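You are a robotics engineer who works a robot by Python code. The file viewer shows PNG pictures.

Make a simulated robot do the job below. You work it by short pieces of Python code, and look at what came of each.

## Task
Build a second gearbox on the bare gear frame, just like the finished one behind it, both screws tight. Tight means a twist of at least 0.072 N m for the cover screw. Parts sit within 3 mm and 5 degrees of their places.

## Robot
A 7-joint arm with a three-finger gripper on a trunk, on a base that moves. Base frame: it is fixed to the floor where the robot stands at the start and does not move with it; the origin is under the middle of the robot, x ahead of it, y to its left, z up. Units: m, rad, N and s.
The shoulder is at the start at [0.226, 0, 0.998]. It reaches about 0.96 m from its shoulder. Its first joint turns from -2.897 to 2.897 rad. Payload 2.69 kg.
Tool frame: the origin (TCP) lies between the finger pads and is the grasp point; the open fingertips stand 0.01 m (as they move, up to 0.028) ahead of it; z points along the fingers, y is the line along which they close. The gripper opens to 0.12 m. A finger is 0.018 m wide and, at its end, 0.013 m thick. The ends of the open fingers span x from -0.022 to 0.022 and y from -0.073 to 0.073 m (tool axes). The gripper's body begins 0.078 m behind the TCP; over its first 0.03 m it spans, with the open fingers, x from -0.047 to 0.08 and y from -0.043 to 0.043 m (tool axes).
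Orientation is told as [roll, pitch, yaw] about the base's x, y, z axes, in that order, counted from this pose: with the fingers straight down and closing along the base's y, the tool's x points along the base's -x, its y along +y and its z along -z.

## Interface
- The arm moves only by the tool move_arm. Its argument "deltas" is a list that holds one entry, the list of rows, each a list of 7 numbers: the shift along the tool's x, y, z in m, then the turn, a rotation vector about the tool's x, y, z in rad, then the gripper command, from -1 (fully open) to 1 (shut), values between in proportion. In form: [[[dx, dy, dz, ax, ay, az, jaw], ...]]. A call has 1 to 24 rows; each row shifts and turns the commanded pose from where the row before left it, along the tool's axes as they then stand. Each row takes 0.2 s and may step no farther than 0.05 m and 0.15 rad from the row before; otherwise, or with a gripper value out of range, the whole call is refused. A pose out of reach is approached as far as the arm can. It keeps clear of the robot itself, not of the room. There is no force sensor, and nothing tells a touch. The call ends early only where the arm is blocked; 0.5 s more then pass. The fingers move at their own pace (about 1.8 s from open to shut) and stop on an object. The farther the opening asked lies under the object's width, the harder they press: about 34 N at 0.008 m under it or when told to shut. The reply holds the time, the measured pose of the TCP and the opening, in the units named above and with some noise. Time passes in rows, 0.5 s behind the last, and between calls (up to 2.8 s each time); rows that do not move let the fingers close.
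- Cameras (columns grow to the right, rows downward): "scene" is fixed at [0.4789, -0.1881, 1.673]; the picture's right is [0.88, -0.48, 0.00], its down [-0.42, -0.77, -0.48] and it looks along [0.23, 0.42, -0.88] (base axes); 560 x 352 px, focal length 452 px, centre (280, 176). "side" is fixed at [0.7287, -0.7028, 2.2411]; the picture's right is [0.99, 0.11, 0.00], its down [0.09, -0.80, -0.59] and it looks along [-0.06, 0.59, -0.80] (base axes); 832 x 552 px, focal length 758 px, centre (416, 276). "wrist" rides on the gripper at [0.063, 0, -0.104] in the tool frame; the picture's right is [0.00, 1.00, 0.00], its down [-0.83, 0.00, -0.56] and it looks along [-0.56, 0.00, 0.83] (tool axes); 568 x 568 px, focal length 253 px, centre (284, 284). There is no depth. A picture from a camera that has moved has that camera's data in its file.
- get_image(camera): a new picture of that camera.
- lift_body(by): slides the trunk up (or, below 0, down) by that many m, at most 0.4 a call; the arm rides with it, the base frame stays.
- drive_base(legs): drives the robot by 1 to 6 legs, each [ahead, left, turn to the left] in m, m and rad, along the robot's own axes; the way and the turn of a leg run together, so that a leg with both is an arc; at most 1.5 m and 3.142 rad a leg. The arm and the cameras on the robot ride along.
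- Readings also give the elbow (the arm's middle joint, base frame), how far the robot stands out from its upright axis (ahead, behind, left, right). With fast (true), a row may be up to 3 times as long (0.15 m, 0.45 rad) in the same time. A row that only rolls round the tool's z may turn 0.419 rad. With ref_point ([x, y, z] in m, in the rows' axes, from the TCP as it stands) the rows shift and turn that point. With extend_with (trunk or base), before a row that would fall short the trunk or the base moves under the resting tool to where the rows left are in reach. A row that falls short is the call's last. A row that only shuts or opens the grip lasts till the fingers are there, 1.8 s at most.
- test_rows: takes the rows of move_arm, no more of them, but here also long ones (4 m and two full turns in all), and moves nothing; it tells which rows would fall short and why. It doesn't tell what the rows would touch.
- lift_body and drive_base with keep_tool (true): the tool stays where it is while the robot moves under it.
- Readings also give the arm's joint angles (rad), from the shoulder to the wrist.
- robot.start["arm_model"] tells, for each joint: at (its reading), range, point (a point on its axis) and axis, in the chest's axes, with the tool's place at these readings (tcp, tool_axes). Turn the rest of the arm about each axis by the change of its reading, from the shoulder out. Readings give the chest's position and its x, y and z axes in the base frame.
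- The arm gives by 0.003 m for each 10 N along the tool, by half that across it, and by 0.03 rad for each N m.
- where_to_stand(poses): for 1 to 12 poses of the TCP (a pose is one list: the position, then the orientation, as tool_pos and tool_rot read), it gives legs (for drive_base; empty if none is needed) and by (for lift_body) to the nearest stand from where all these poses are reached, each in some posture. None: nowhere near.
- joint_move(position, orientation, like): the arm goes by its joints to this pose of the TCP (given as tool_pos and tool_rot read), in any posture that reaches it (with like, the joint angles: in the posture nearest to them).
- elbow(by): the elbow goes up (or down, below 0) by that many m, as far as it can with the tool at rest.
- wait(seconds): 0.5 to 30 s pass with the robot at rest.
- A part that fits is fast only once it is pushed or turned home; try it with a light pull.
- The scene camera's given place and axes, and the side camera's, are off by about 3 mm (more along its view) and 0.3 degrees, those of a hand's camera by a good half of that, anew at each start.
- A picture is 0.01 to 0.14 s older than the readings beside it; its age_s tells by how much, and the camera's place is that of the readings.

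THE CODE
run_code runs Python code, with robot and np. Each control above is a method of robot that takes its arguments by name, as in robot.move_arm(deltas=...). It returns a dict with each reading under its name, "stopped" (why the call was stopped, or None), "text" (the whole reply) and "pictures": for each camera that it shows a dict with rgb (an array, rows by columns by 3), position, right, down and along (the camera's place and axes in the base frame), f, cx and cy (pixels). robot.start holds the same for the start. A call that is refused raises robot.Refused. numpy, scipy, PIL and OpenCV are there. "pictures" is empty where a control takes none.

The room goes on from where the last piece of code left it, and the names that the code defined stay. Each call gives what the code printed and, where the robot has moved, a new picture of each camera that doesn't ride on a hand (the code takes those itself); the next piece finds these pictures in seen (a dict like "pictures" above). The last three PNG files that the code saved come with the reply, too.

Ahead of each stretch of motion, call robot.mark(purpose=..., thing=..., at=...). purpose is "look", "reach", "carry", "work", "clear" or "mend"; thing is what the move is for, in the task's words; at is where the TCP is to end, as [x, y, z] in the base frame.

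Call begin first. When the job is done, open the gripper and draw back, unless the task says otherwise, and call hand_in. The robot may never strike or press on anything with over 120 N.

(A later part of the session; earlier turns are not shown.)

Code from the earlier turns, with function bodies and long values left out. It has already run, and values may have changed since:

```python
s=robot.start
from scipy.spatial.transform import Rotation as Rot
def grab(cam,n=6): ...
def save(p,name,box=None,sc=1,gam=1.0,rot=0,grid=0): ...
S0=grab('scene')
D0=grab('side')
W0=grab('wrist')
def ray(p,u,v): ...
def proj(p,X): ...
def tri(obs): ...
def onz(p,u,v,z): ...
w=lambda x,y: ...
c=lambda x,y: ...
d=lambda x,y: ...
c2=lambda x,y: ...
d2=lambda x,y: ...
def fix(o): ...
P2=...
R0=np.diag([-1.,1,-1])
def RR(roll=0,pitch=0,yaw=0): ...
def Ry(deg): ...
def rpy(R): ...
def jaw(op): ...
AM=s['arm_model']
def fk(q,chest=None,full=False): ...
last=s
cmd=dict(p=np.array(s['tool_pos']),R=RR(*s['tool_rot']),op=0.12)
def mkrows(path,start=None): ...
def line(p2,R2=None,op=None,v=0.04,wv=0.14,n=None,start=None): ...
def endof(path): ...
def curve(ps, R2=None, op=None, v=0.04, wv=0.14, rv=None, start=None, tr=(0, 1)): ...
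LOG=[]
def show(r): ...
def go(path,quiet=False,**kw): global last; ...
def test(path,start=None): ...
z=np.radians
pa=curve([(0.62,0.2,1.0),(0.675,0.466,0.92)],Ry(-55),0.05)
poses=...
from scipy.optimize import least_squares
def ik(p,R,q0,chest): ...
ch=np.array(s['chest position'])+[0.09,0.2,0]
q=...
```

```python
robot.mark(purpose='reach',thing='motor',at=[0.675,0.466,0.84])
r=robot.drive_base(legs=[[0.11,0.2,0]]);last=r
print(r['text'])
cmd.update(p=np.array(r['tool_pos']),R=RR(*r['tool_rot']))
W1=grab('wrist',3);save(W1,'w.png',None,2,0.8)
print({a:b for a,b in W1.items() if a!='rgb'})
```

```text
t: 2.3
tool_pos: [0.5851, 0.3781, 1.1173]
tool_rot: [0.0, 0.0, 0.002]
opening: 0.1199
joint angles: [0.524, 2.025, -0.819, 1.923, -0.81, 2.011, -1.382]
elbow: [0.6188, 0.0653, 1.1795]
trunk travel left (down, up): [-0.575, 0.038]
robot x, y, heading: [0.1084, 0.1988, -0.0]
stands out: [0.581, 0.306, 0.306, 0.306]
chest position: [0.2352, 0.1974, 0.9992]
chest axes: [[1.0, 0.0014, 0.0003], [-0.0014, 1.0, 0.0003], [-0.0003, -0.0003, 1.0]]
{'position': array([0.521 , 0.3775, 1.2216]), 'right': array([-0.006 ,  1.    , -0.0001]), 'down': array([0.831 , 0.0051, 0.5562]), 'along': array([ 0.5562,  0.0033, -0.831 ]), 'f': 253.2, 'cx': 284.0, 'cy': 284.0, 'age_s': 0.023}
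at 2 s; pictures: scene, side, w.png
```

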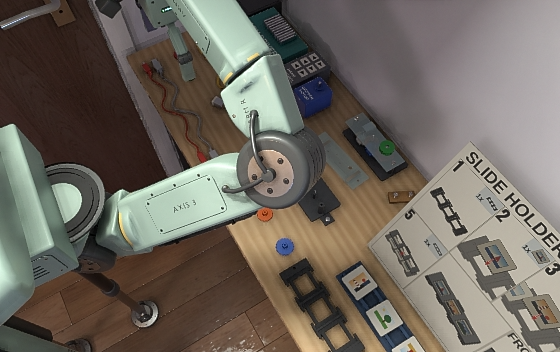

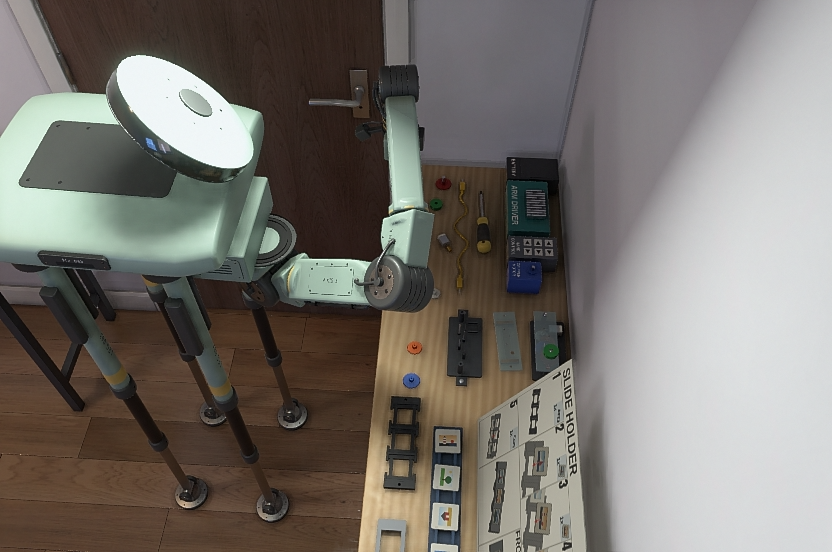

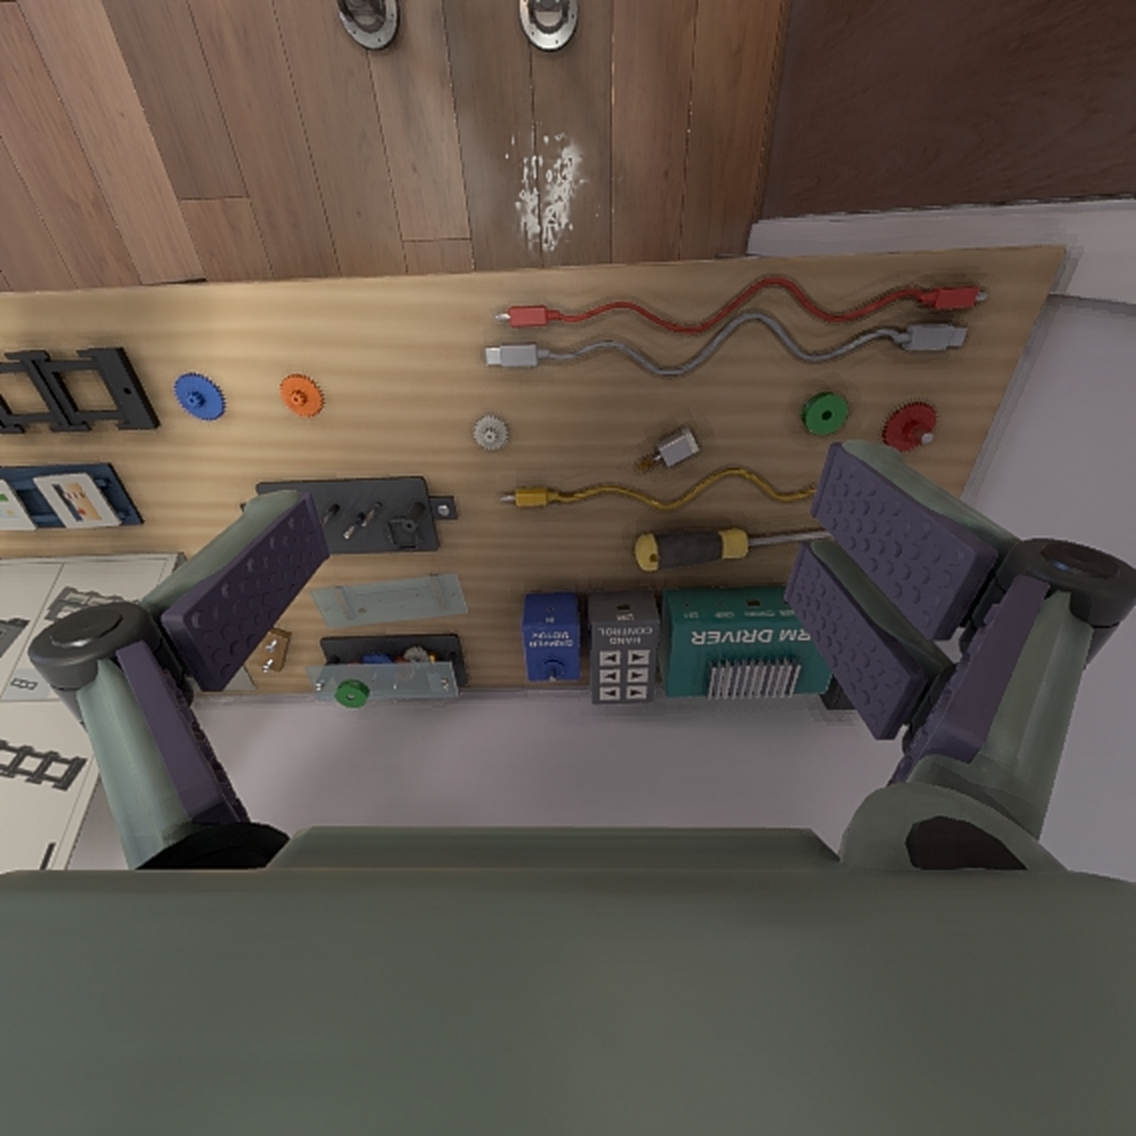

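```python
a_=np.arctan2(0.5564,0.8309)
def toolcam():
    return dict(position=np.array([0.063,0,-0.104]),right=np.array([0,1.,0]),down=np.array([-np.cos(a_),0,-np.sin(a_)]),along=np.array([-np.sin(a_),0,np.cos(a_)]),f=253.2,cx=284.,cy=284.)
TC=toolcam()
def onax(p,u,v,ax,val):
    o,d=ray(p,u,v);return o+d*(val-o[ax])/d[ax]
for u,v in [(833,445),(812,510),(1000,553),(945,640),(805,543),(785,597),(925,675),(890,738)]: print(onax(TC,u/2,v/2,1,0.06))
for u,v in [(310,495),(330,552),(165,620),(215,690)]: print(onax(TC,u/2,v/2,1,-0.06))
print('knuckle',onax(TC,1080/2,560/2,0,0.024),onax(TC,85/2,630/2,0,0.011))
save(W1,'w.png',(230,185,430,295),6,0.7)
save(W1,'w2.png',(120,230,250,365),8,0.7)
save(W1,'w3.png',(390,180,490,240),10,0.7)
```

```text
[0.0223 0.06   0.0068]
[0.0056 0.06   0.0074]
[ 0.0256  0.06   -0.0444]
[ 0.0086  0.06   -0.0434]
[-0.0031  0.06    0.006 ]
[-0.0216  0.06    0.0079]
[ 0.0007  0.06   -0.0433]
[-0.0158  0.06   -0.0432]
[ 0.0116 -0.06    0.0033]
[-0.0047 -0.06    0.0043]
[ 0.0146 -0.06   -0.0457]
[-0.0021 -0.06   -0.044 ]
knuckle [ 0.024   0.0726 -0.0437] [ 0.011  -0.0754 -0.0437]
at 2 s; pictures: w.png, w2.png, w3.png
```

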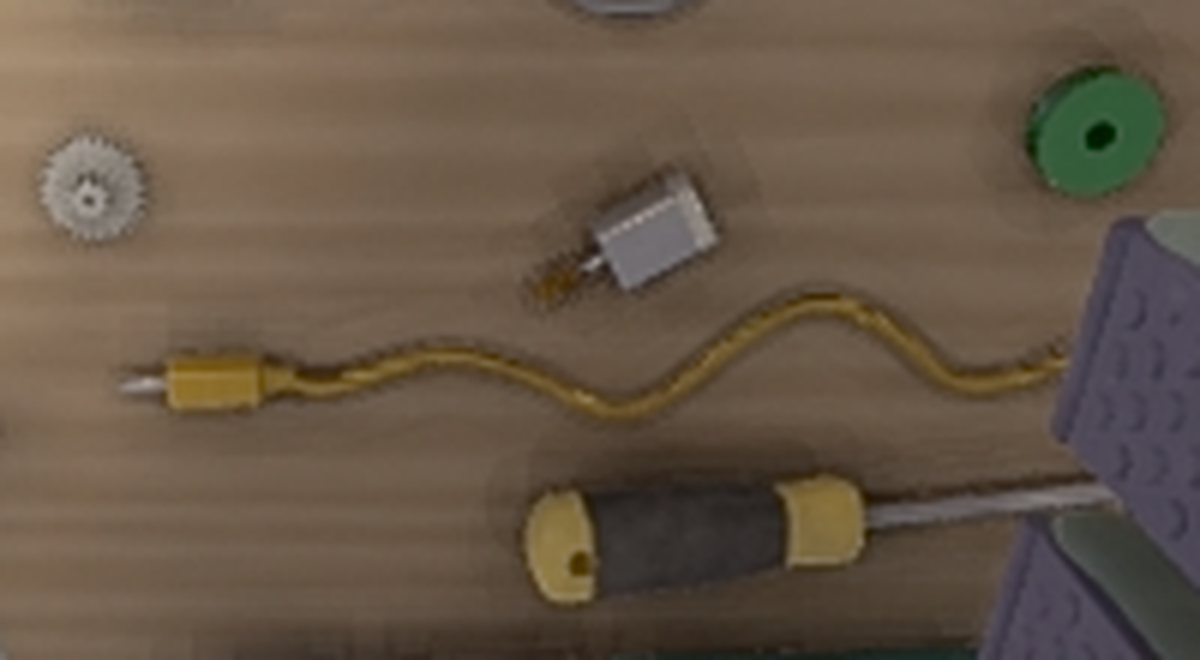

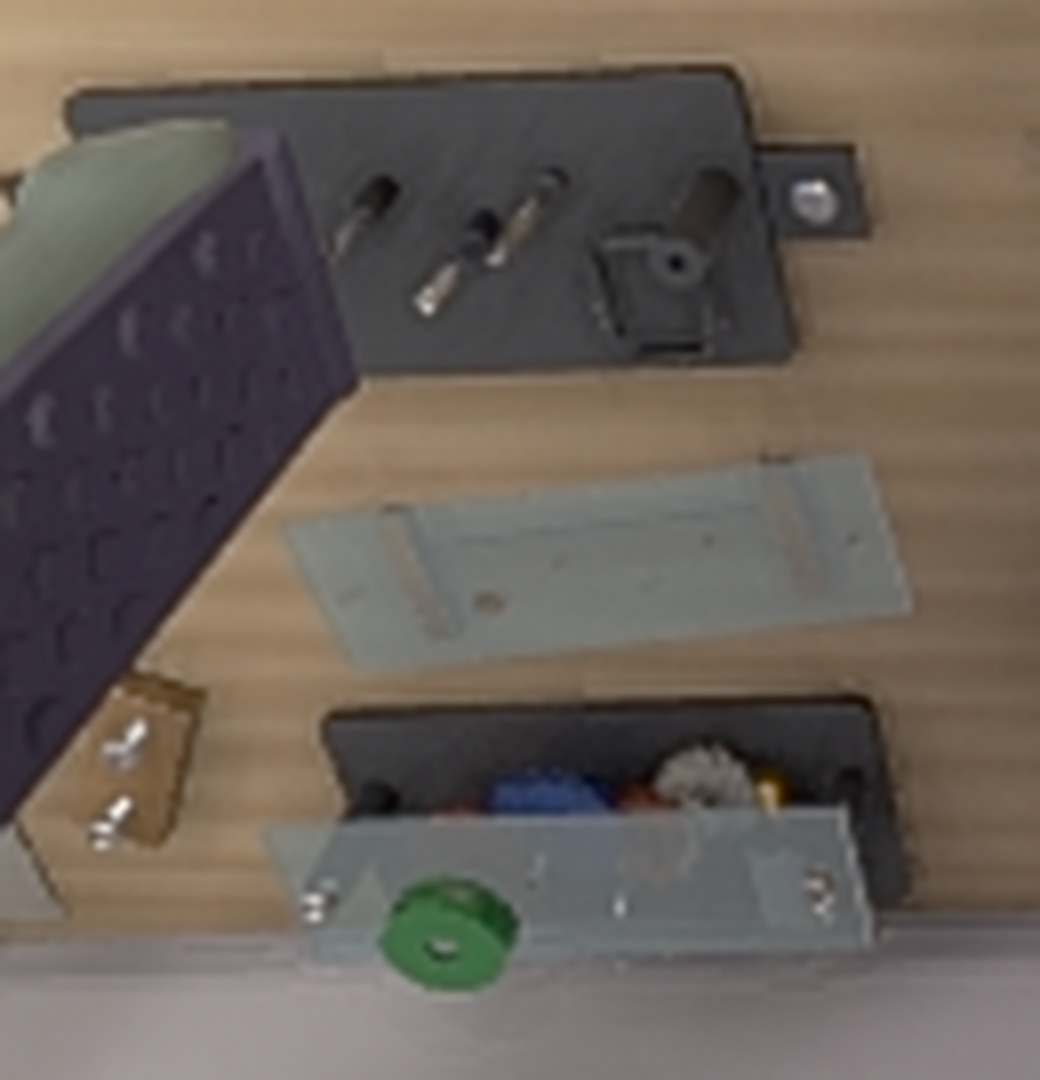

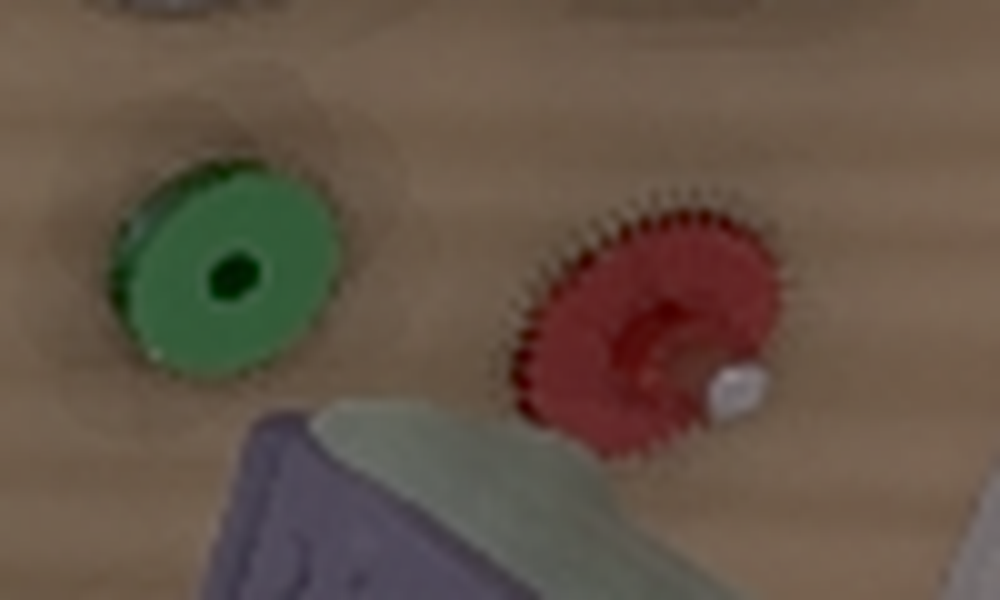

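```python
w1=lambda x,y:(W1,230+x/6,185+y/6)
A=onz(*w1(701,218),0.816);B=onz(*w1(615,262),0.816);print(A,B,np.degrees(np.arctan2(*(B-A)[[1,0]])))
print(tri([w1(89,200),w(1007,246)]))
robot.mark(purpose='reach',thing='motor',at=[0.674,0.469,0.832])
r=go(curve([(0.66,0.46,1.05),(0.674,0.469,0.90)],Ry(-58),0.036,v=0.035))
print(r['pictures'].keys())
W2=grab('wrist',3);save(W2,'w.png',None,2,0.8)
print({a:b for a,b in W2.items() if a!='rgb'})
```

```text
[0.6671 0.4823 0.816 ] [0.68  0.46  0.816] -59.98414159717697
(array([0.6638, 0.3137, 0.8144]), [[-0.04, 0.09], [0.06, -0.1]])
t 4.4 pos [0.6717 0.4684 0.8987] rot [ -0.29   0.23 -57.75] op 0.0362 stop None
  err mm [-2.3 -0.6 -1.3] deg [0.04 0.36 0.25] q [0.368, 1.874, -1.4, 1.983, -1.22, 1.6, -0.485] chest [0.2347, 0.1977, 0.9991]
dict_keys([])
{'position': array([0.6386, 0.5211, 1.0034]), 'right': array([ 0.8441,  0.5362, -0.0053]), 'down': array([ 0.4483, -0.7002,  0.5557]), 'along': array([ 0.2942, -0.4714, -0.8314]), 'f': 253.2, 'cx': 284.0, 'cy': 284.0, 'age_s': 0.045}
at 4 s; pictures: scene, side, w.png
```

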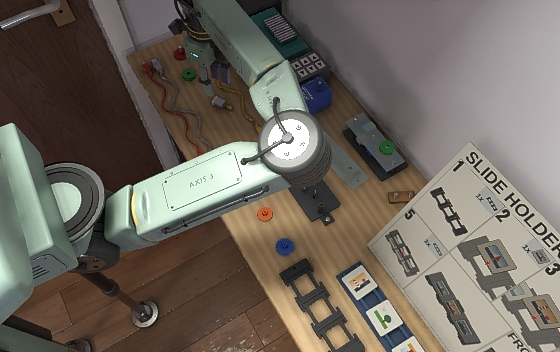

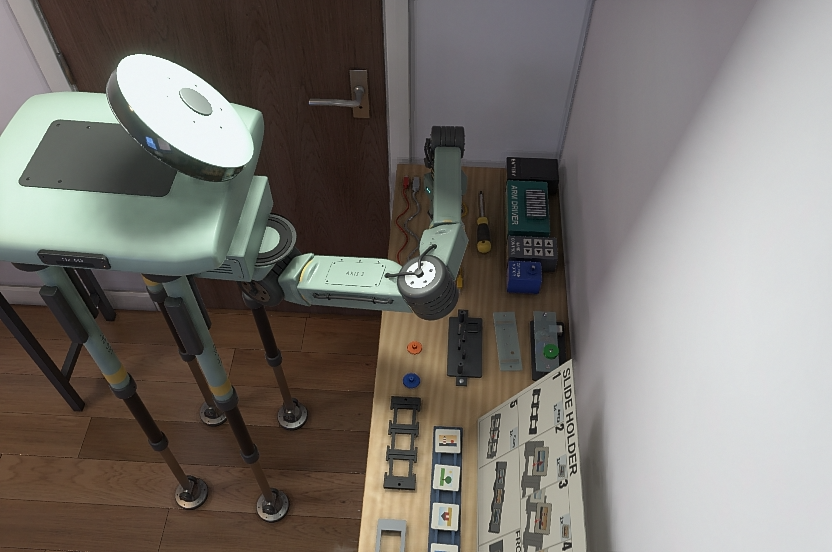

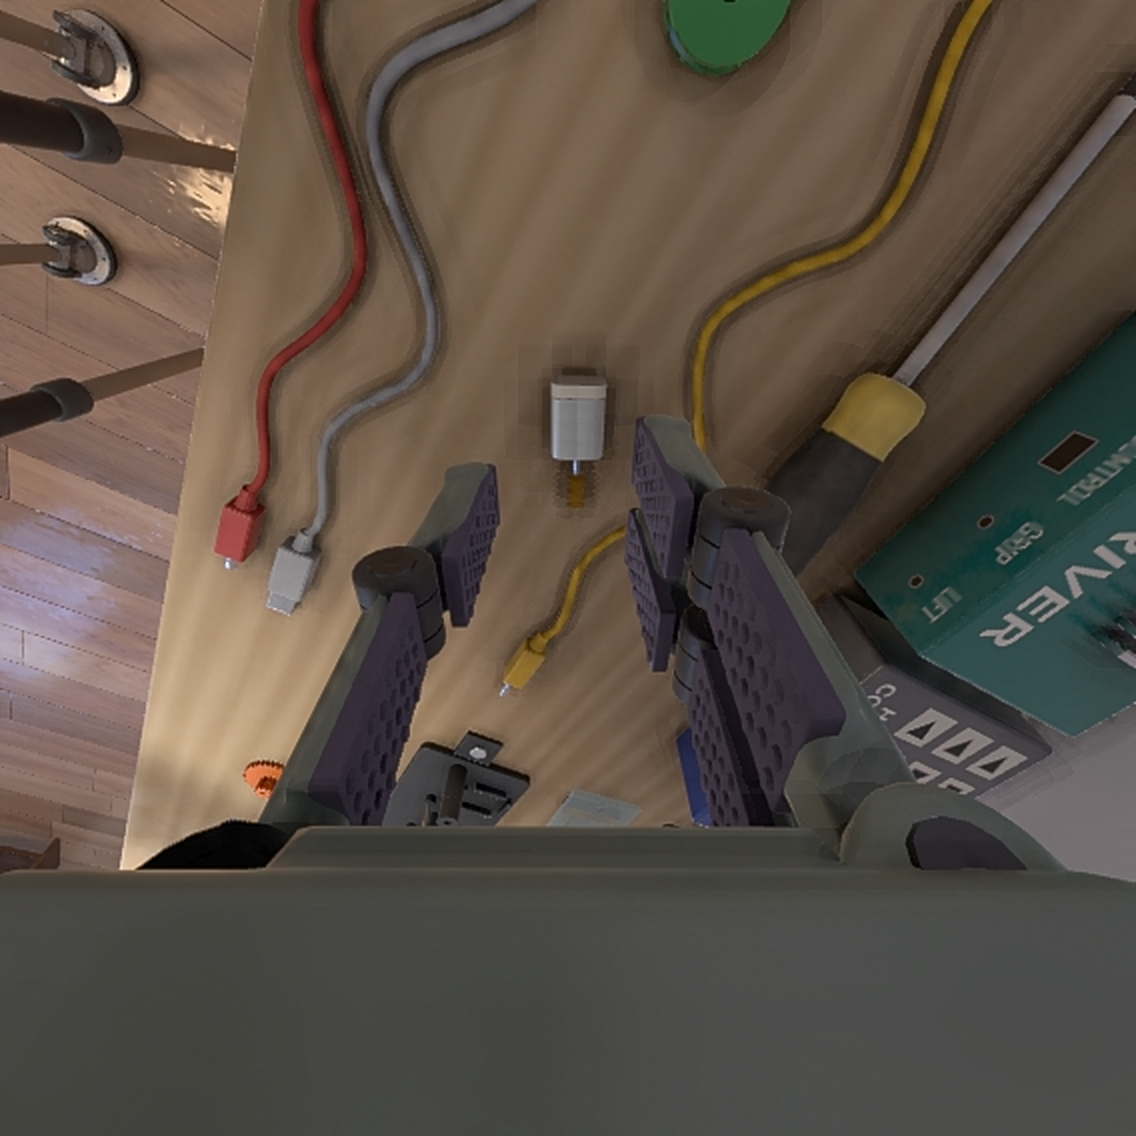

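```python
save(W2,'w.png',(215,170,355,345),7,0.7)
save(W2,'w2.png',(180,320,330,420),8,0.7)
print(robot.get_image(camera='wrist')['text'])
print(robot.get_image(camera='wrist')['pictures']['wrist']['position'])
```

```text
taken
[0.6386 0.5211 1.0034]
at 4 s; pictures: w.png, w2.png
```

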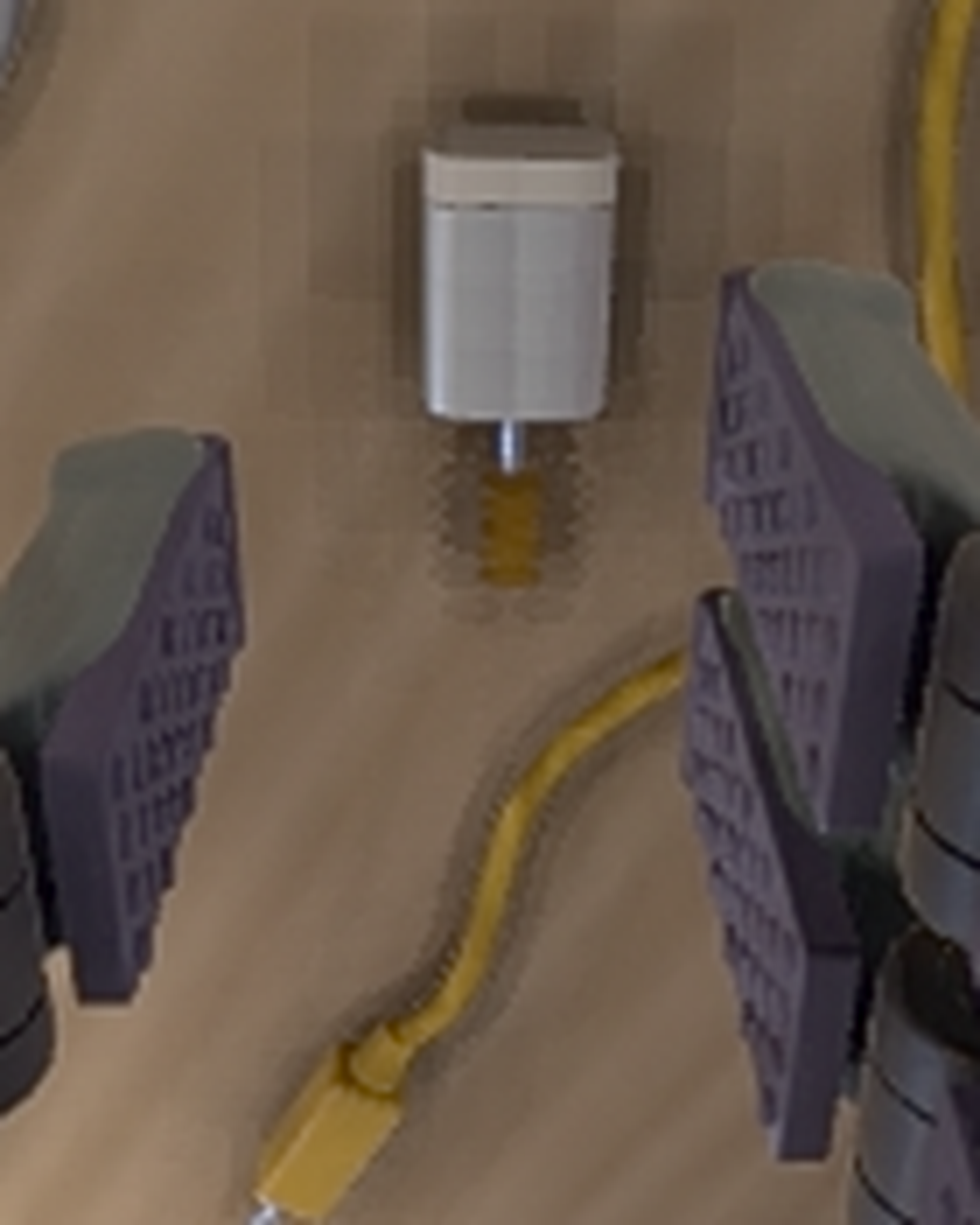

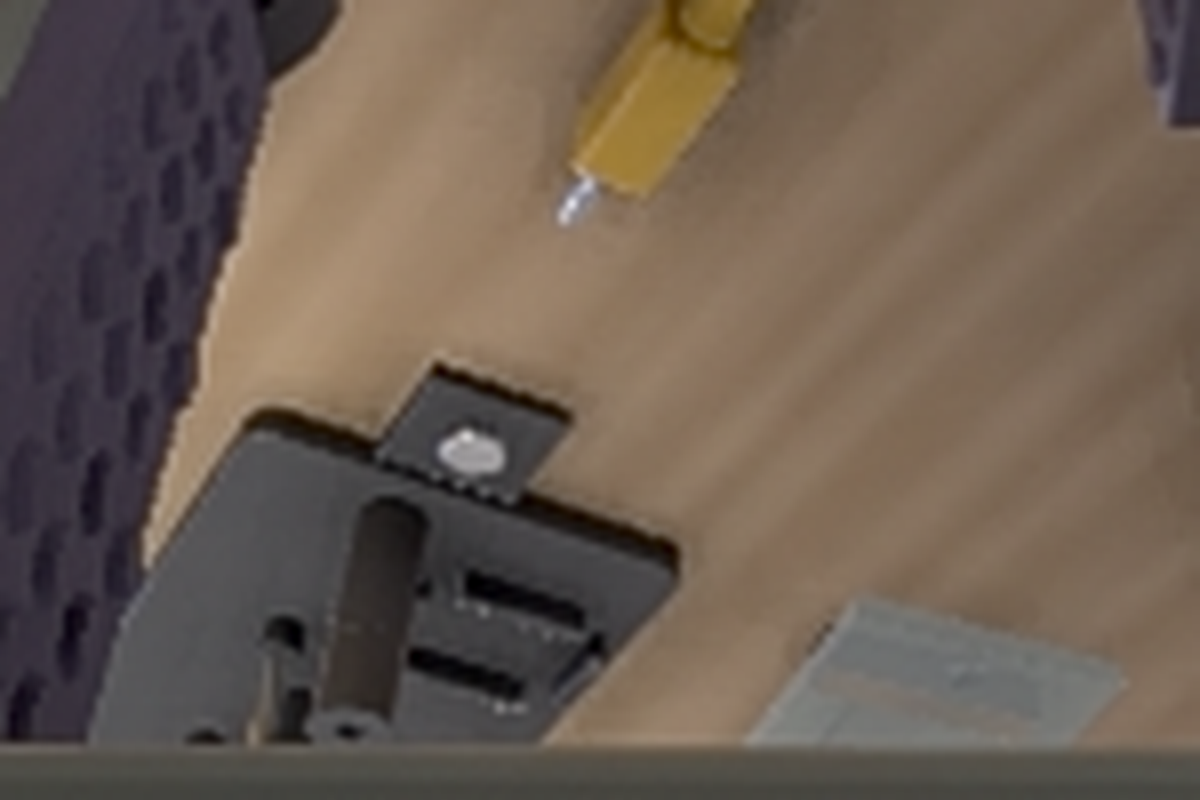

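```python
save(W0,'w.png',(380,210,510,380),7,0.7)
save(W0,'w2.png',(70,235,180,355),9,0.7)
save(W2,'w3.png',(90,220,180,320),10,0.7)
```

```text
at 4 s; pictures: w.png, w2.png, w3.png
```

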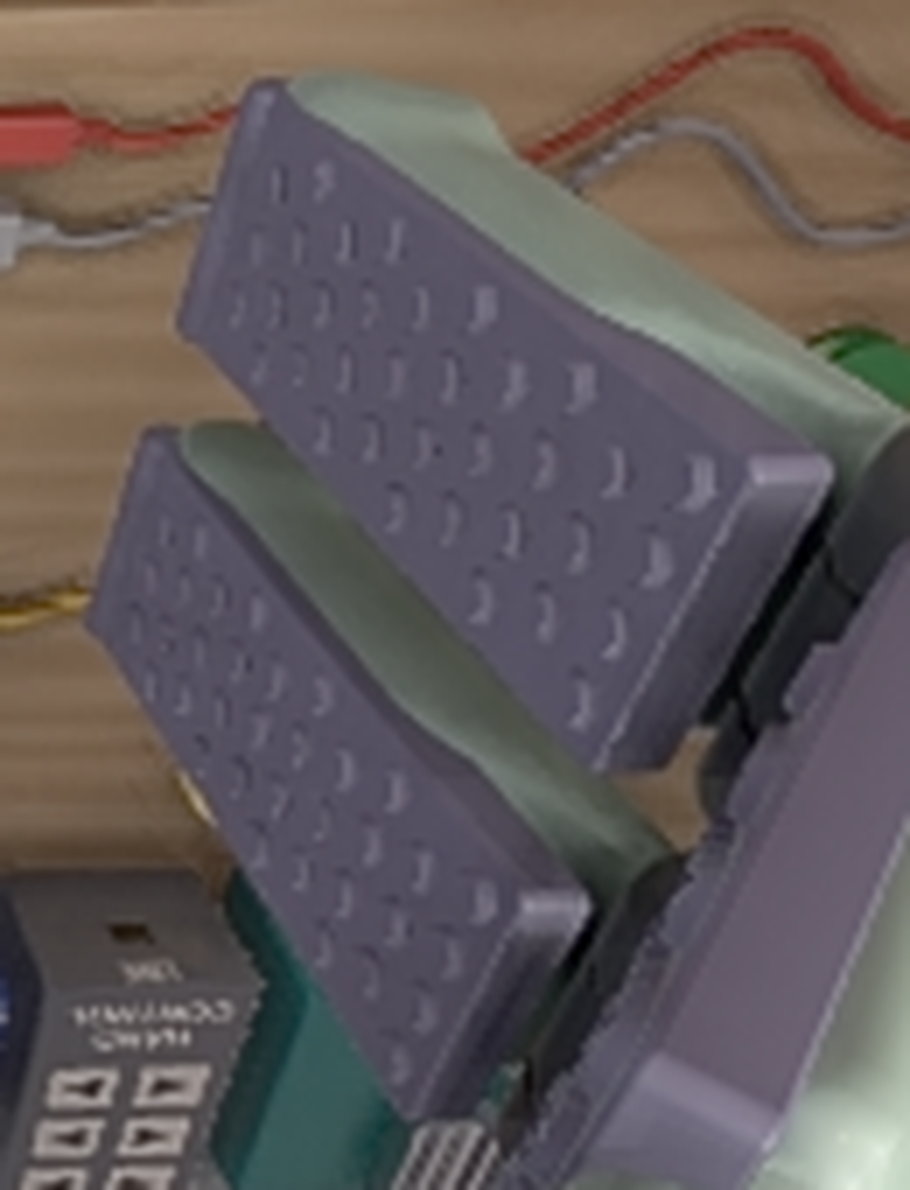

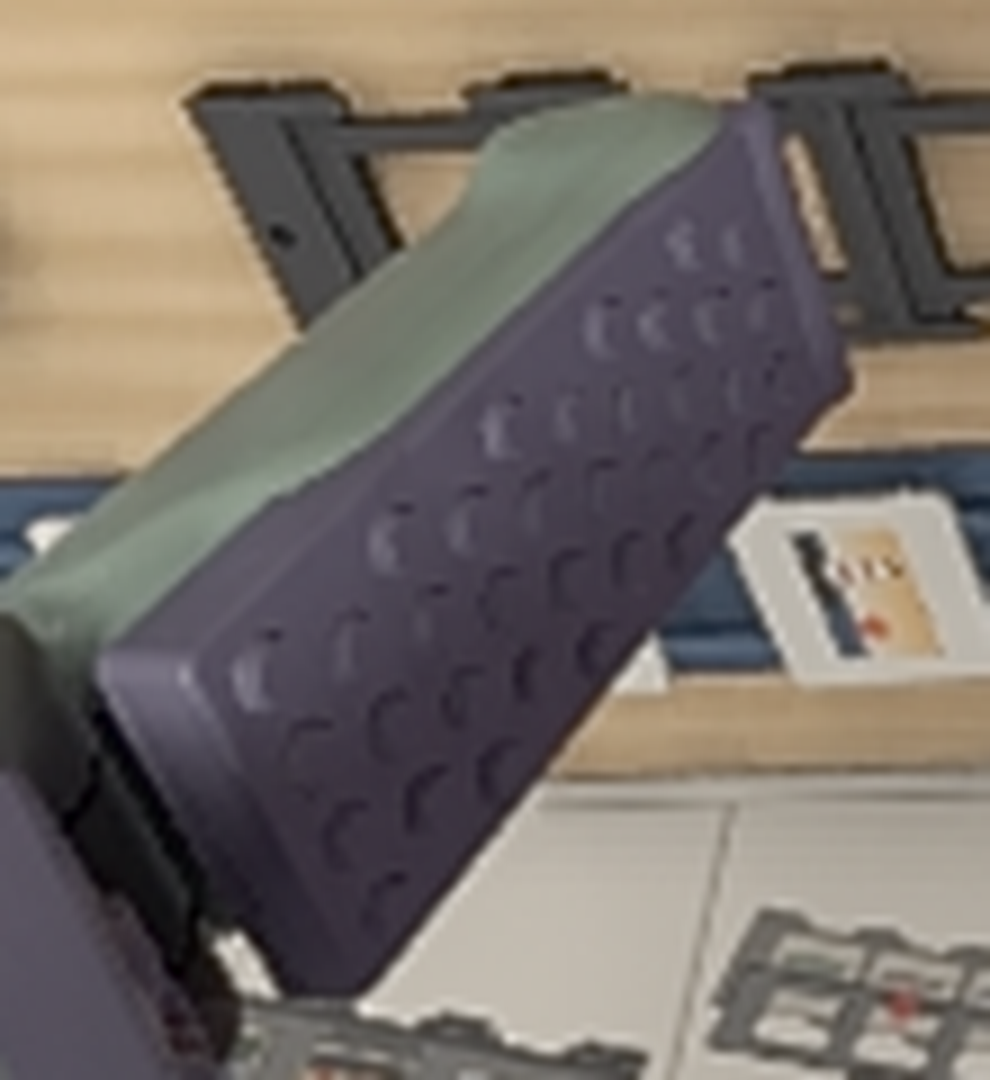

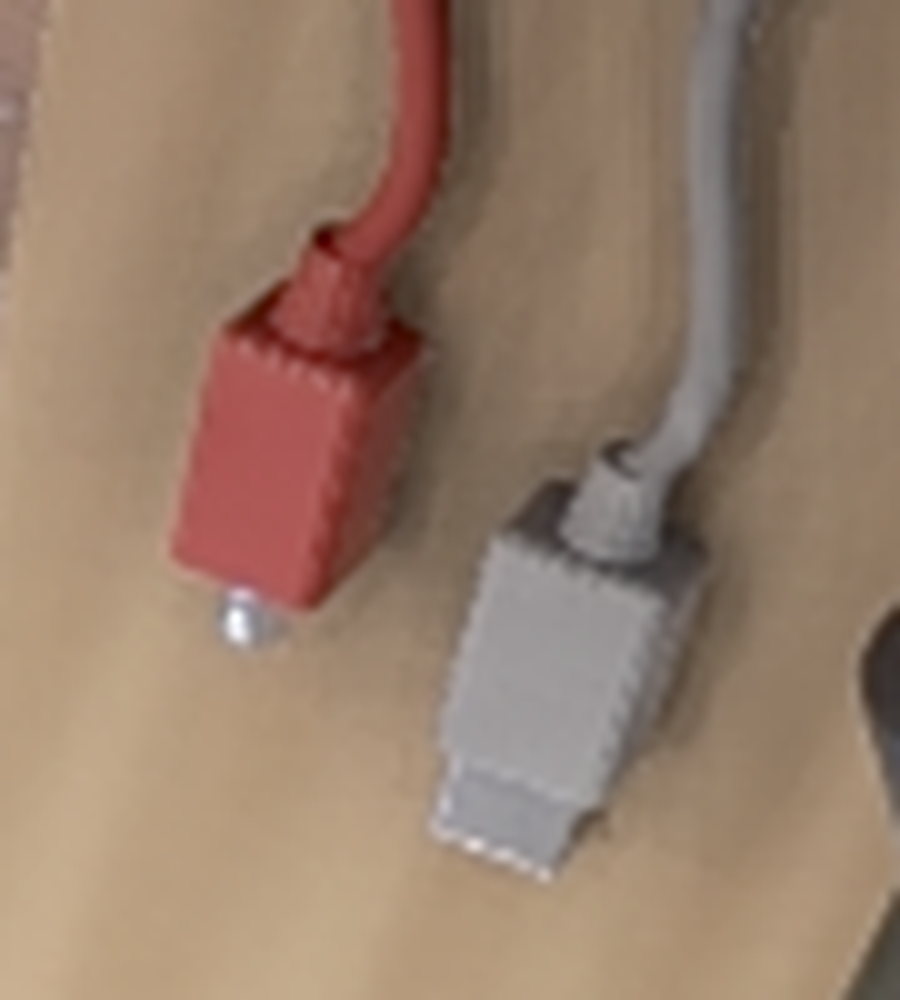

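```python
def corr(p,x):
    # x: shift (right,down,along) and turn in the camera's own axes
    M=np.stack([p['right'],p['down'],p['along']],1);U,_,Vt=np.linalg.svd(M);M=U@Vt
    q=dict(p);q['position']=p['position']+M@x[:3];M2=M@Rot.from_rotvec(x[3:6]).as_matrix()
    q['right'],q['down'],q['along']=M2.T;return q
f1=lambda x,y:(380+x/7,210+y/7);f2=lambda x,y:(70+x/9,235+y/9);f3=lambda x,y:(215+x/7,170+y/7)
# (x, side, level, state, pixel)
FO=[(.022,1,0,0,f1(250,80)),(.004,1,0,0,f1(177,328)),(.022,1,1,0,f1(752,462)),(.004,1,1,0,f1(592,775)),
(-.004,1,0,0,f1(146,428)),(-.022,1,0,0,f1(86,622)),(-.004,1,1,0,f1(524,900)),(-.022,1,1,0,f1(405,1120)),
(.009,-1,0,0,f2(765,100)),(-.009,-1,0,0,f2(855,385)),(.009,-1,1,0,f2(192,660)),(-.009,-1,1,0,f2(365,990)),
(.022,1,0,1,f3(724,272)),(.004,1,0,1,f3(707,500)),(.022,1,1,1,f3(850,545)),(-.004,1,0,1,f3(700,595)),(-.022,1,0,1,f3(682,778)),
(-.004,1,1,1,f3(806,950)),(-.022,1,1,1,f3(778,1158)),(.009,-1,0,1,f3(230,438)),(-.009,-1,0,1,f3(244,640)),(.009,-1,1,1,f3(110,760)),(-.009,-1,1,1,f3(130,1000))]
def fres(x,g):
    C=corr(TC,x);out=[]
    for X,sd,lv,st,uv in FO:
        xx=X-np.sign(X-[0,0.013*np.sign(X)][sd>0])*g[5]
        out+=list(proj(C,[xx,sd*([0.06,0.0181][st]+g[3+lv]),g[st]-lv*g[2]])-uv)
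    return np.array(out)
def F(v): return np.r_[fres(v[:6],v[6:])/0.4,v[:3]/0.002,v[3:6]/0.004]
sol=least_squares(F,np.r_[np.zeros(6),0.01,0.028,0.05,0,0,0],x_scale=1e-3)
print(sol.x,np.sqrt(np.diag(np.linalg.inv(sol.jac.T@sol.jac))));print(np.round(fres(sol.x[:6],sol.x[6:]),1))
print(corr(TC,sol.x[:6]))
```

```text
[ 0.0007  0.0014  0.0009  0.0037  0.0029 -0.0054  0.0067  0.0251  0.0463  0.0005  0.0019  0.0002] [0.0002 0.0011 0.0017 0.0022 0.0017 0.0007 0.002  0.002  0.0002 0.0001 0.0001 0.    ]
[ 0.2  0.5  0.1 -0.2  0.4  0.  -0.3 -0.4 -0.   0.4  0.2  0.3 -0.  -0.4  0.1 -0.   0.5  0.6 -0.1  0.  -0.3 -0.5  0.5  0.4  0.1  0.1 -0.1 -0.7  0.7  0.6 -0.2
 -0.4  0.2 -0.6 -0.7 -0.3 -0.7  0.4 -0.1 -0.   0.1 -0.2 -1.1 -0.1  0.7  0.5]
{'position': array([ 0.0613,  0.0007, -0.104 ]), 'right': array([0.0061, 1.    , 0.0006]), 'down': array([-0.833 ,  0.0054, -0.5533]), 'along': array([-0.5533,  0.0029,  0.833 ]), 'f': 253.2, 'cx': 284.0, 'cy': 284.0}
at 4 s; pictures: none, as the robot has not moved
```

```python
VIEWS={'W0':W0,'W1':W1,'W2':W2,'S0':S0,'D0':D0}
OBS=[]
def add(name,view,box,sc,**pts):
    pass
def ob(view,x0,y0,sc,**pts):
    for k,(x,y) in pts.items(): OBS.append((k,view,x0+x/sc,y0+y/sc))
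ob('W0',210,240,7,boltR=(207,457),boltL=(801,438),postR=(266,522),postL=(739,506),cH=(473,720),cR=(364,720),cL=(771,675),mp=(433,989),white=(1007,246),orange=(449,145),blue=(134,152),tabL1=(834,402),tabL2=(831,463),yt=(987,409),cc1=(799,616),cc2=(804,727),cc3=(328,664),cc4=(356,773))
ob('S0',265,100,7,boltR=(438,832),postR=(396,733),postL=(155,399),cH=(596,473),cR=(651,564),cL=(381,275),mp=(855,326),tabL1=(82,397),tabL2=(143,365),cc1=(309,292),cc2=(421,222),cc3=(614,631),cc4=(729,545))
ob('D0',435,295,8,boltR=(209,687),postR=(205,550),postL=(215,135),cH=(620,461),cR=(608,571),cL=(558,163),mp=(925,447),tabL1=(186,117),tabL2=(266,119),cc1=(466,144),cc2=(636,132),cc3=(524,603),cc4=(701,598))
ob('W1',120,230,8,boltL=(815,199),postL=(676,263),cH=(489,601),cR=(352,595),cL=(854,539),mp=(443,945),tabL1=(857,148),tabL2=(869,238),cc1=(867,453),cc2=(914,610),cc3=(282,524),cc4=(359,677))
ob('W1',230,185,6,white=(89,200),yt=(120,385),pul=(1100,135),capm=(701,218),wend=(535,292))
ob('W2',180,320,8,boltL=(472,451),postL=(350,730),tabL1=(431,374),tabL2=(572,422),yt=(562,225),cc1=(858,600),cc2=(1130,682),cL=(966,677))
ob('W2',215,170,7,wend=(508,586))
ob('W2',90,220,10,rt=(238,645),g1=(431,824),g2=(551,882))
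ob('W0',330,190,5,rt=(193,198),g1=(146,260),g2=(147,290))
ob('S0',160,30,8,pul=(228,346),white=(679,986))
ob('D0',410,165,8,pul=(210,304),white=(194,1007))
from scipy.sparse import lil_matrix
def BA(sp=0.0005,sr=0.002,pr=True):
    global PT,CAM,HE
    names=sorted({o[0] for o in OBS});names=[n for n in names if sum(o[0]==n for o in OBS)>1]
    O=[o for o in OBS if o[0] in names];vs=[v for v in VIEWS if any(o[1]==v for o in O)]
    X0=[tri([(VIEWS[o[1]],o[2],o[3]) for o in O if o[0]==n])[0] for n in names]
    nv=len(vs);byv={v:[o for o in O if o[1]==v] for v in vs}
    idx={v:[names.index(o[0]) for o in byv[v]] for v in vs};uv={v:np.array([o[2:] for o in byv[v]]) for v in vs}
    def cams(x): return {v:corr(VIEWS[v],x[6+6*i:12+6*i]+(x[:6] if v[0]=='W' else 0)) for i,v in enumerate(vs)}
    def F(x):
        C=cams(x);X=x[6+6*nv:].reshape(-1,3);r=[x[:3]/0.0018,x[3:6]/0.003]
        for i,v in enumerate(vs):
            e=x[6+6*i:12+6*i];r+=[e[:3]/(sp if v[0]=='W' else 0.004),e[3:]/(sr if v[0]=='W' else 0.006)]
        for v in vs: r.append(((proj(C[v],X[idx[v]])-uv[v])/0.3).ravel())
        return np.concatenate(r)
    so=least_squares(F,np.r_[np.zeros(6+6*nv),np.ravel(X0)],x_scale=1e-3,loss='soft_l1',f_scale=2)
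    x=so.x;sd=np.sqrt(np.diag(np.linalg.inv(so.jac.T@so.jac)));CAM=cams(x);HE=x[:6];X=x[6+6*nv:].reshape(-1,3);PT=dict(zip(names,X))
    if pr:
        print('HE',x[:6]*1e3,sd[:6]*1e3)
        for i,v in enumerate(vs):
            e=proj(CAM[v],X[idx[v]])-uv[v];print(v,np.round(x[6+6*i:12+6*i]*1e3,1),'rms',np.round(np.sqrt((e**2).mean()),2),[(byv[v][j][0],np.round(e[j],1).tolist()) for j in range(len(e)) if np.abs(e[j]).max()>0.8])
        if pr>1:
            for n,xx,ss in zip(names,X,sd[6+6*nv:].reshape(-1,3)): print(n,xx,np.round(ss*1e3,1))
BA(pr=2)
C=CAM['W2']
for zz in (0.813,0.815,0.817):
    pp=[onz(C,*f3(*a),zz) for a in [(424,155),(618,157),(428,418),(604,420)]]
    print(zz,np.mean(pp,0),np.linalg.norm(pp[0]-pp[1]),np.linalg.norm(pp[2]-pp[3]),np.linalg.norm(pp[0]+pp[1]-pp[2]-pp[3])/2,np.degrees(np.arctan2(*(pp[2]+pp[3]-pp[0]-pp[1])[[1,0]])))
print('bottom',[onz(C,*f3(522,97),zz) for zz in (0.799,0.801)],[onz(C,*f3(522,160),zz) for zz in (0.814,0.816)])
```

```text
HE [ 0.5548  0.322   0.1924 -1.1977  0.9234 -0.6368] [1.1695 1.4772 1.5346 2.5558 2.3072 2.3199]
W0 [ 0.  -0.  -0.1 -0.1  0.2  0.1] rms 0.22 [('g1', [0.3, -0.8])]
W1 [-0.   0.1  0.  -0.6 -0.2  1.3] rms 0.21 []
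W2 [ 0.   0.   0.1  0.2  0.4 -1.8] rms 0.15 []
S0 [-0.2  0.3 -0.1 -2.7 -0.8 -0.1] rms 0.3 []
D0 [-0.1 -0.8  0.6  3.7  1.  -1.6] rms 0.2 []
boltL [0.7353 0.2665 0.8092] [1.2 1.2 2.3]
boltR [0.7432 0.0912 0.809 ] [1.3 1.2 2.4]
cH [0.8489 0.1694 0.8143] [1.3 1.2 2.4]
cL [0.8281 0.2651 0.8146] [1.2 1.1 2.4]
cR [0.8469 0.1344 0.8148] [1.3 1.2 2.4]
cc1 [0.8031 0.2711 0.8129] [1.2 1.2 2.4]
cc2 [0.8512 0.278  0.8144] [1.3 1.1 2.4]
cc3 [0.8249 0.1224 0.8129] [1.3 1.2 2.4]
cc4 [0.8726 0.1295 0.8146] [1.3 1.2 2.5]
g1 [0.5971 0.3147 0.811 ] [1.3 1.3 2.2]
g2 [0.609  0.3162 0.8131] [1.2 1.2 2.2]
mp [0.926  0.1557 0.86  ] [1.3 1.2 2.4]
postL [0.7326 0.2446 0.8435] [1.1 1.1 2.2]
postR [0.7387 0.1129 0.8431] [1.3 1.2 2.3]
pul [0.6446 0.586  0.8172] [1.5 2.3 3.9]
rt [0.5763 0.3265 0.8108] [1.3 1.3 2.2]
tabL1 [0.7235 0.2759 0.8063] [1.1 1.2 2.3]
tabL2 [0.7466 0.2771 0.8062] [1.1 1.1 2.3]
wend [0.6934 0.4398 0.8116] [1.1 1.2 2.6]
white [0.6644 0.3147 0.8152] [1.2 1.2 2.4]
yt [0.7228 0.3191 0.8102] [1.1 1.2 2.3]
0.813 [0.6748 0.4707 0.813 ] 0.020178955796368896 0.01989882665447334 0.028800375154815653 -57.85751471389063
0.815 [0.6744 0.4712 0.815 ] 0.019966926923813477 0.01968974121797704 0.028497757361562584 -57.85751471389063
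0.817 [0.674  0.4718 0.817 ] 0.019754898051258032 0.019480655781480578 0.02819513956830936 -57.85751471389072
bottom [array([0.6658, 0.4854, 0.799 ]), array([0.6656, 0.4857, 0.801 ])] [array([0.6673, 0.4828, 0.814 ]), array([0.667 , 0.4832, 0.816 ])]
at 4 s; pictures: none, as the robot has not moved
```

```python
TCc=corr(TC,sol.x[:6]);TCc['position']=TCc['position']+[0,0,0.002]   # tips then read near their told length
def cm(p): return np.stack([p['right'],p['down'],p['along']],1)
def toolof(C):
    R=cm(C)@cm(TCc).T;return C['position']-R@TCc['position'],R
def rel(v):
    p,R=toolof(CAM[v]);c_=VIEWS[v]['cmd']
    return p-c_['p'],np.degrees(Rot.from_matrix(R@c_['R'].T).as_rotvec())
W2['cmd']=dict(cmd);print(rel('W2'))
def snap(name,n=3):
    p=grab('wrist',n);p['cmd']=dict(cmd);p['read']={k:v for k,v in last.items() if k!='pictures'};VIEWS[name]=p;CAM[name]=corr(p,HE);return p
mdir=np.array([np.cos(z(-57.9)),np.sin(z(-57.9)),0])
tgt=np.array([0.6742,0.4715,0.856])-0.0025*mdir
off=rel('W2')[0];off[2]=0
print(tgt-off)
r=go(line(tgt-off,Ry(-58),0.034,v=0.02))
W3=snap('W3');print(rel('W3'));save(W3,'w.png',None,2,0.8);save(W3,'w2.png',(215,180,355,320),8,0.7)
```

```text
(array([-0.0028, -0.0008,  0.0016]), array([-0.3406,  0.121 ,  0.2322]))
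[0.6757 0.4745 0.856 ]
t 5.5 pos [0.6749 0.4748 0.8561] rot [ -0.29   0.23 -57.75] op 0.0336 stop None
  err mm [-0.8  0.3  0.1] deg [0.04 0.36 0.25] q [0.347, 1.827, -1.485, 2.0, -1.299, 1.541, -0.471] chest [0.2347, 0.1977, 0.9991]
(array([-0.0036,  0.0008,  0.004 ]), array([-0.2533,  0.0146,  0.2792]))
at 5 s; pictures: scene, side, w.png, w2.png
```

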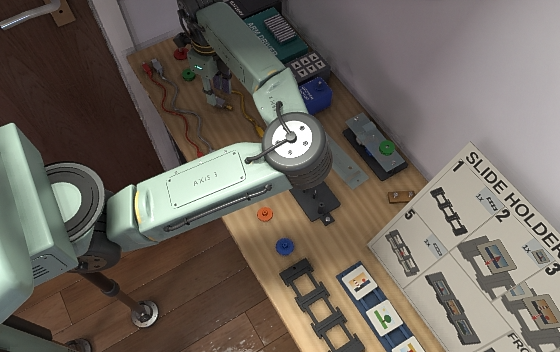

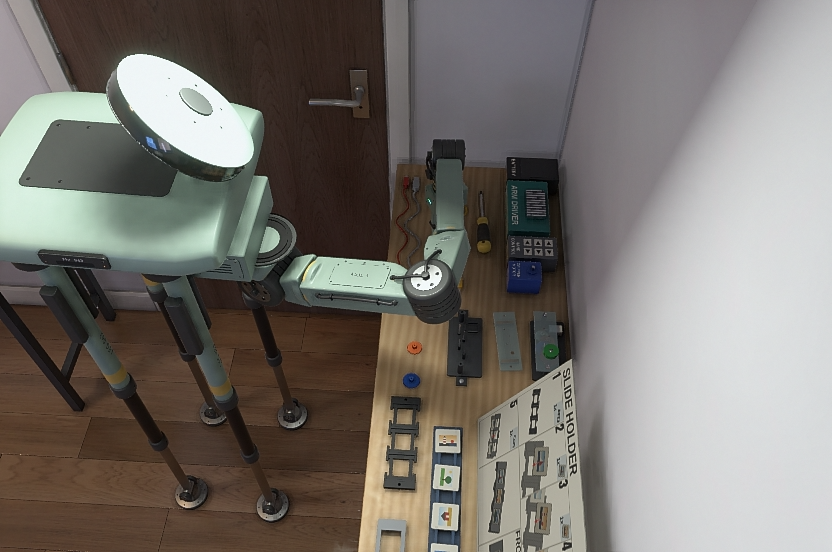

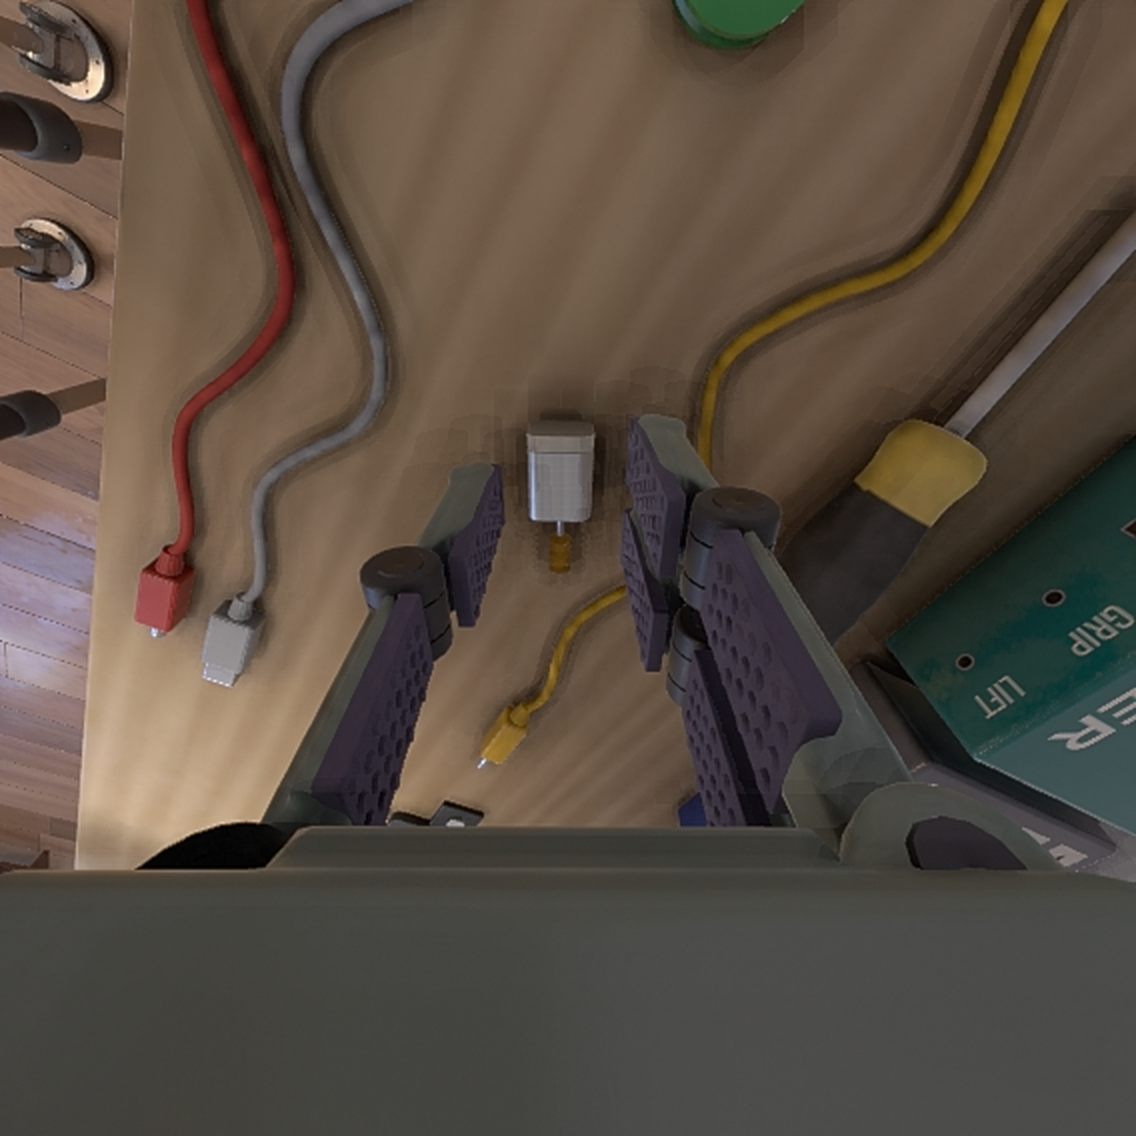

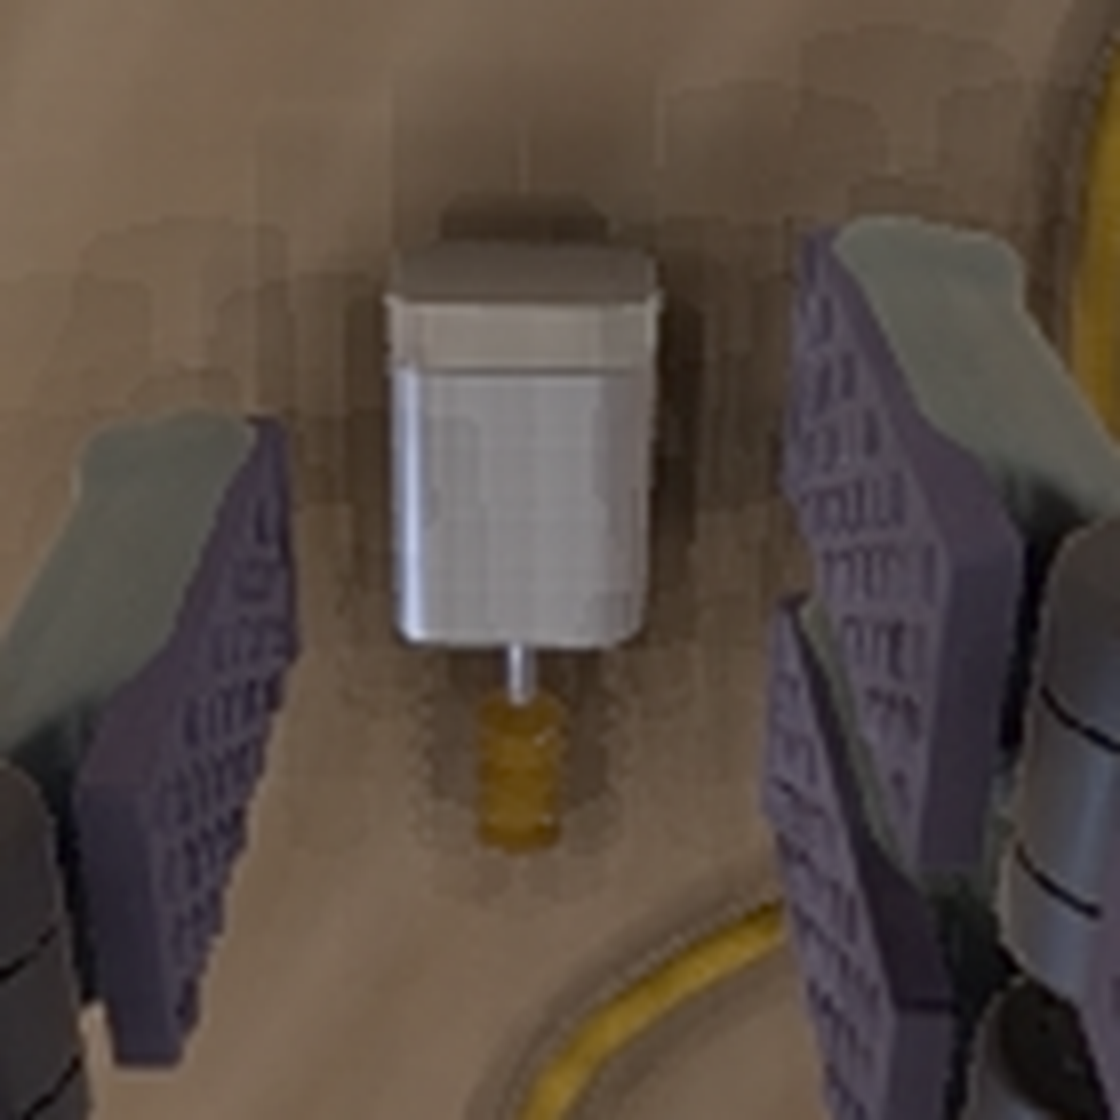

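```python
def camread(rd):
    R=RR(*rd['tool_rot']);p=np.array(rd['tool_pos']);return p+R@TC['position'],R@cm(TC)
W0['read']=s;W2['read']=LOG[0][1]
for v in ['W0','W2','W3']:
    p,M=camread(VIEWS[v]['read']);Mv=cm(corr(VIEWS[v],np.zeros(6)))
    print(v,RR(*VIEWS[v]['read']['tool_rot']).T@(VIEWS[v]['position']-p)*1e3,Rot.from_matrix(M.T@Mv).as_rotvec()*1e3, (fk(VIEWS[v]['read']['joint angles'],np.array(VIEWS[v]['read']['chest position']))[0]-VIEWS[v]['read']['tool_pos'])*1e3)
save(W3,'w.png',(55,260,145,360),10,0.7)
save(W3,'w2.png',(190,340,290,420),10,0.7)
save(W3,'w3.png',(420,250,568,380),8,0.7)
```

```text
W0 [-0.4  0.2  0.7] [-0.0416  3.6836 -2.9301] [ 1.2978  1.4899 -1.1224]
W2 [-0.3492 -0.3989 -0.4495] [-3.1343  1.4611 -2.7614] [-0.7857 -0.3724  0.6108]
W3 [ 1.4116 -2.2514 -1.4333] [-2.6698  4.3048 -3.9154] [-0.4797 -0.6354  0.2839]
at 5 s; pictures: w.png, w2.png, w3.png
```

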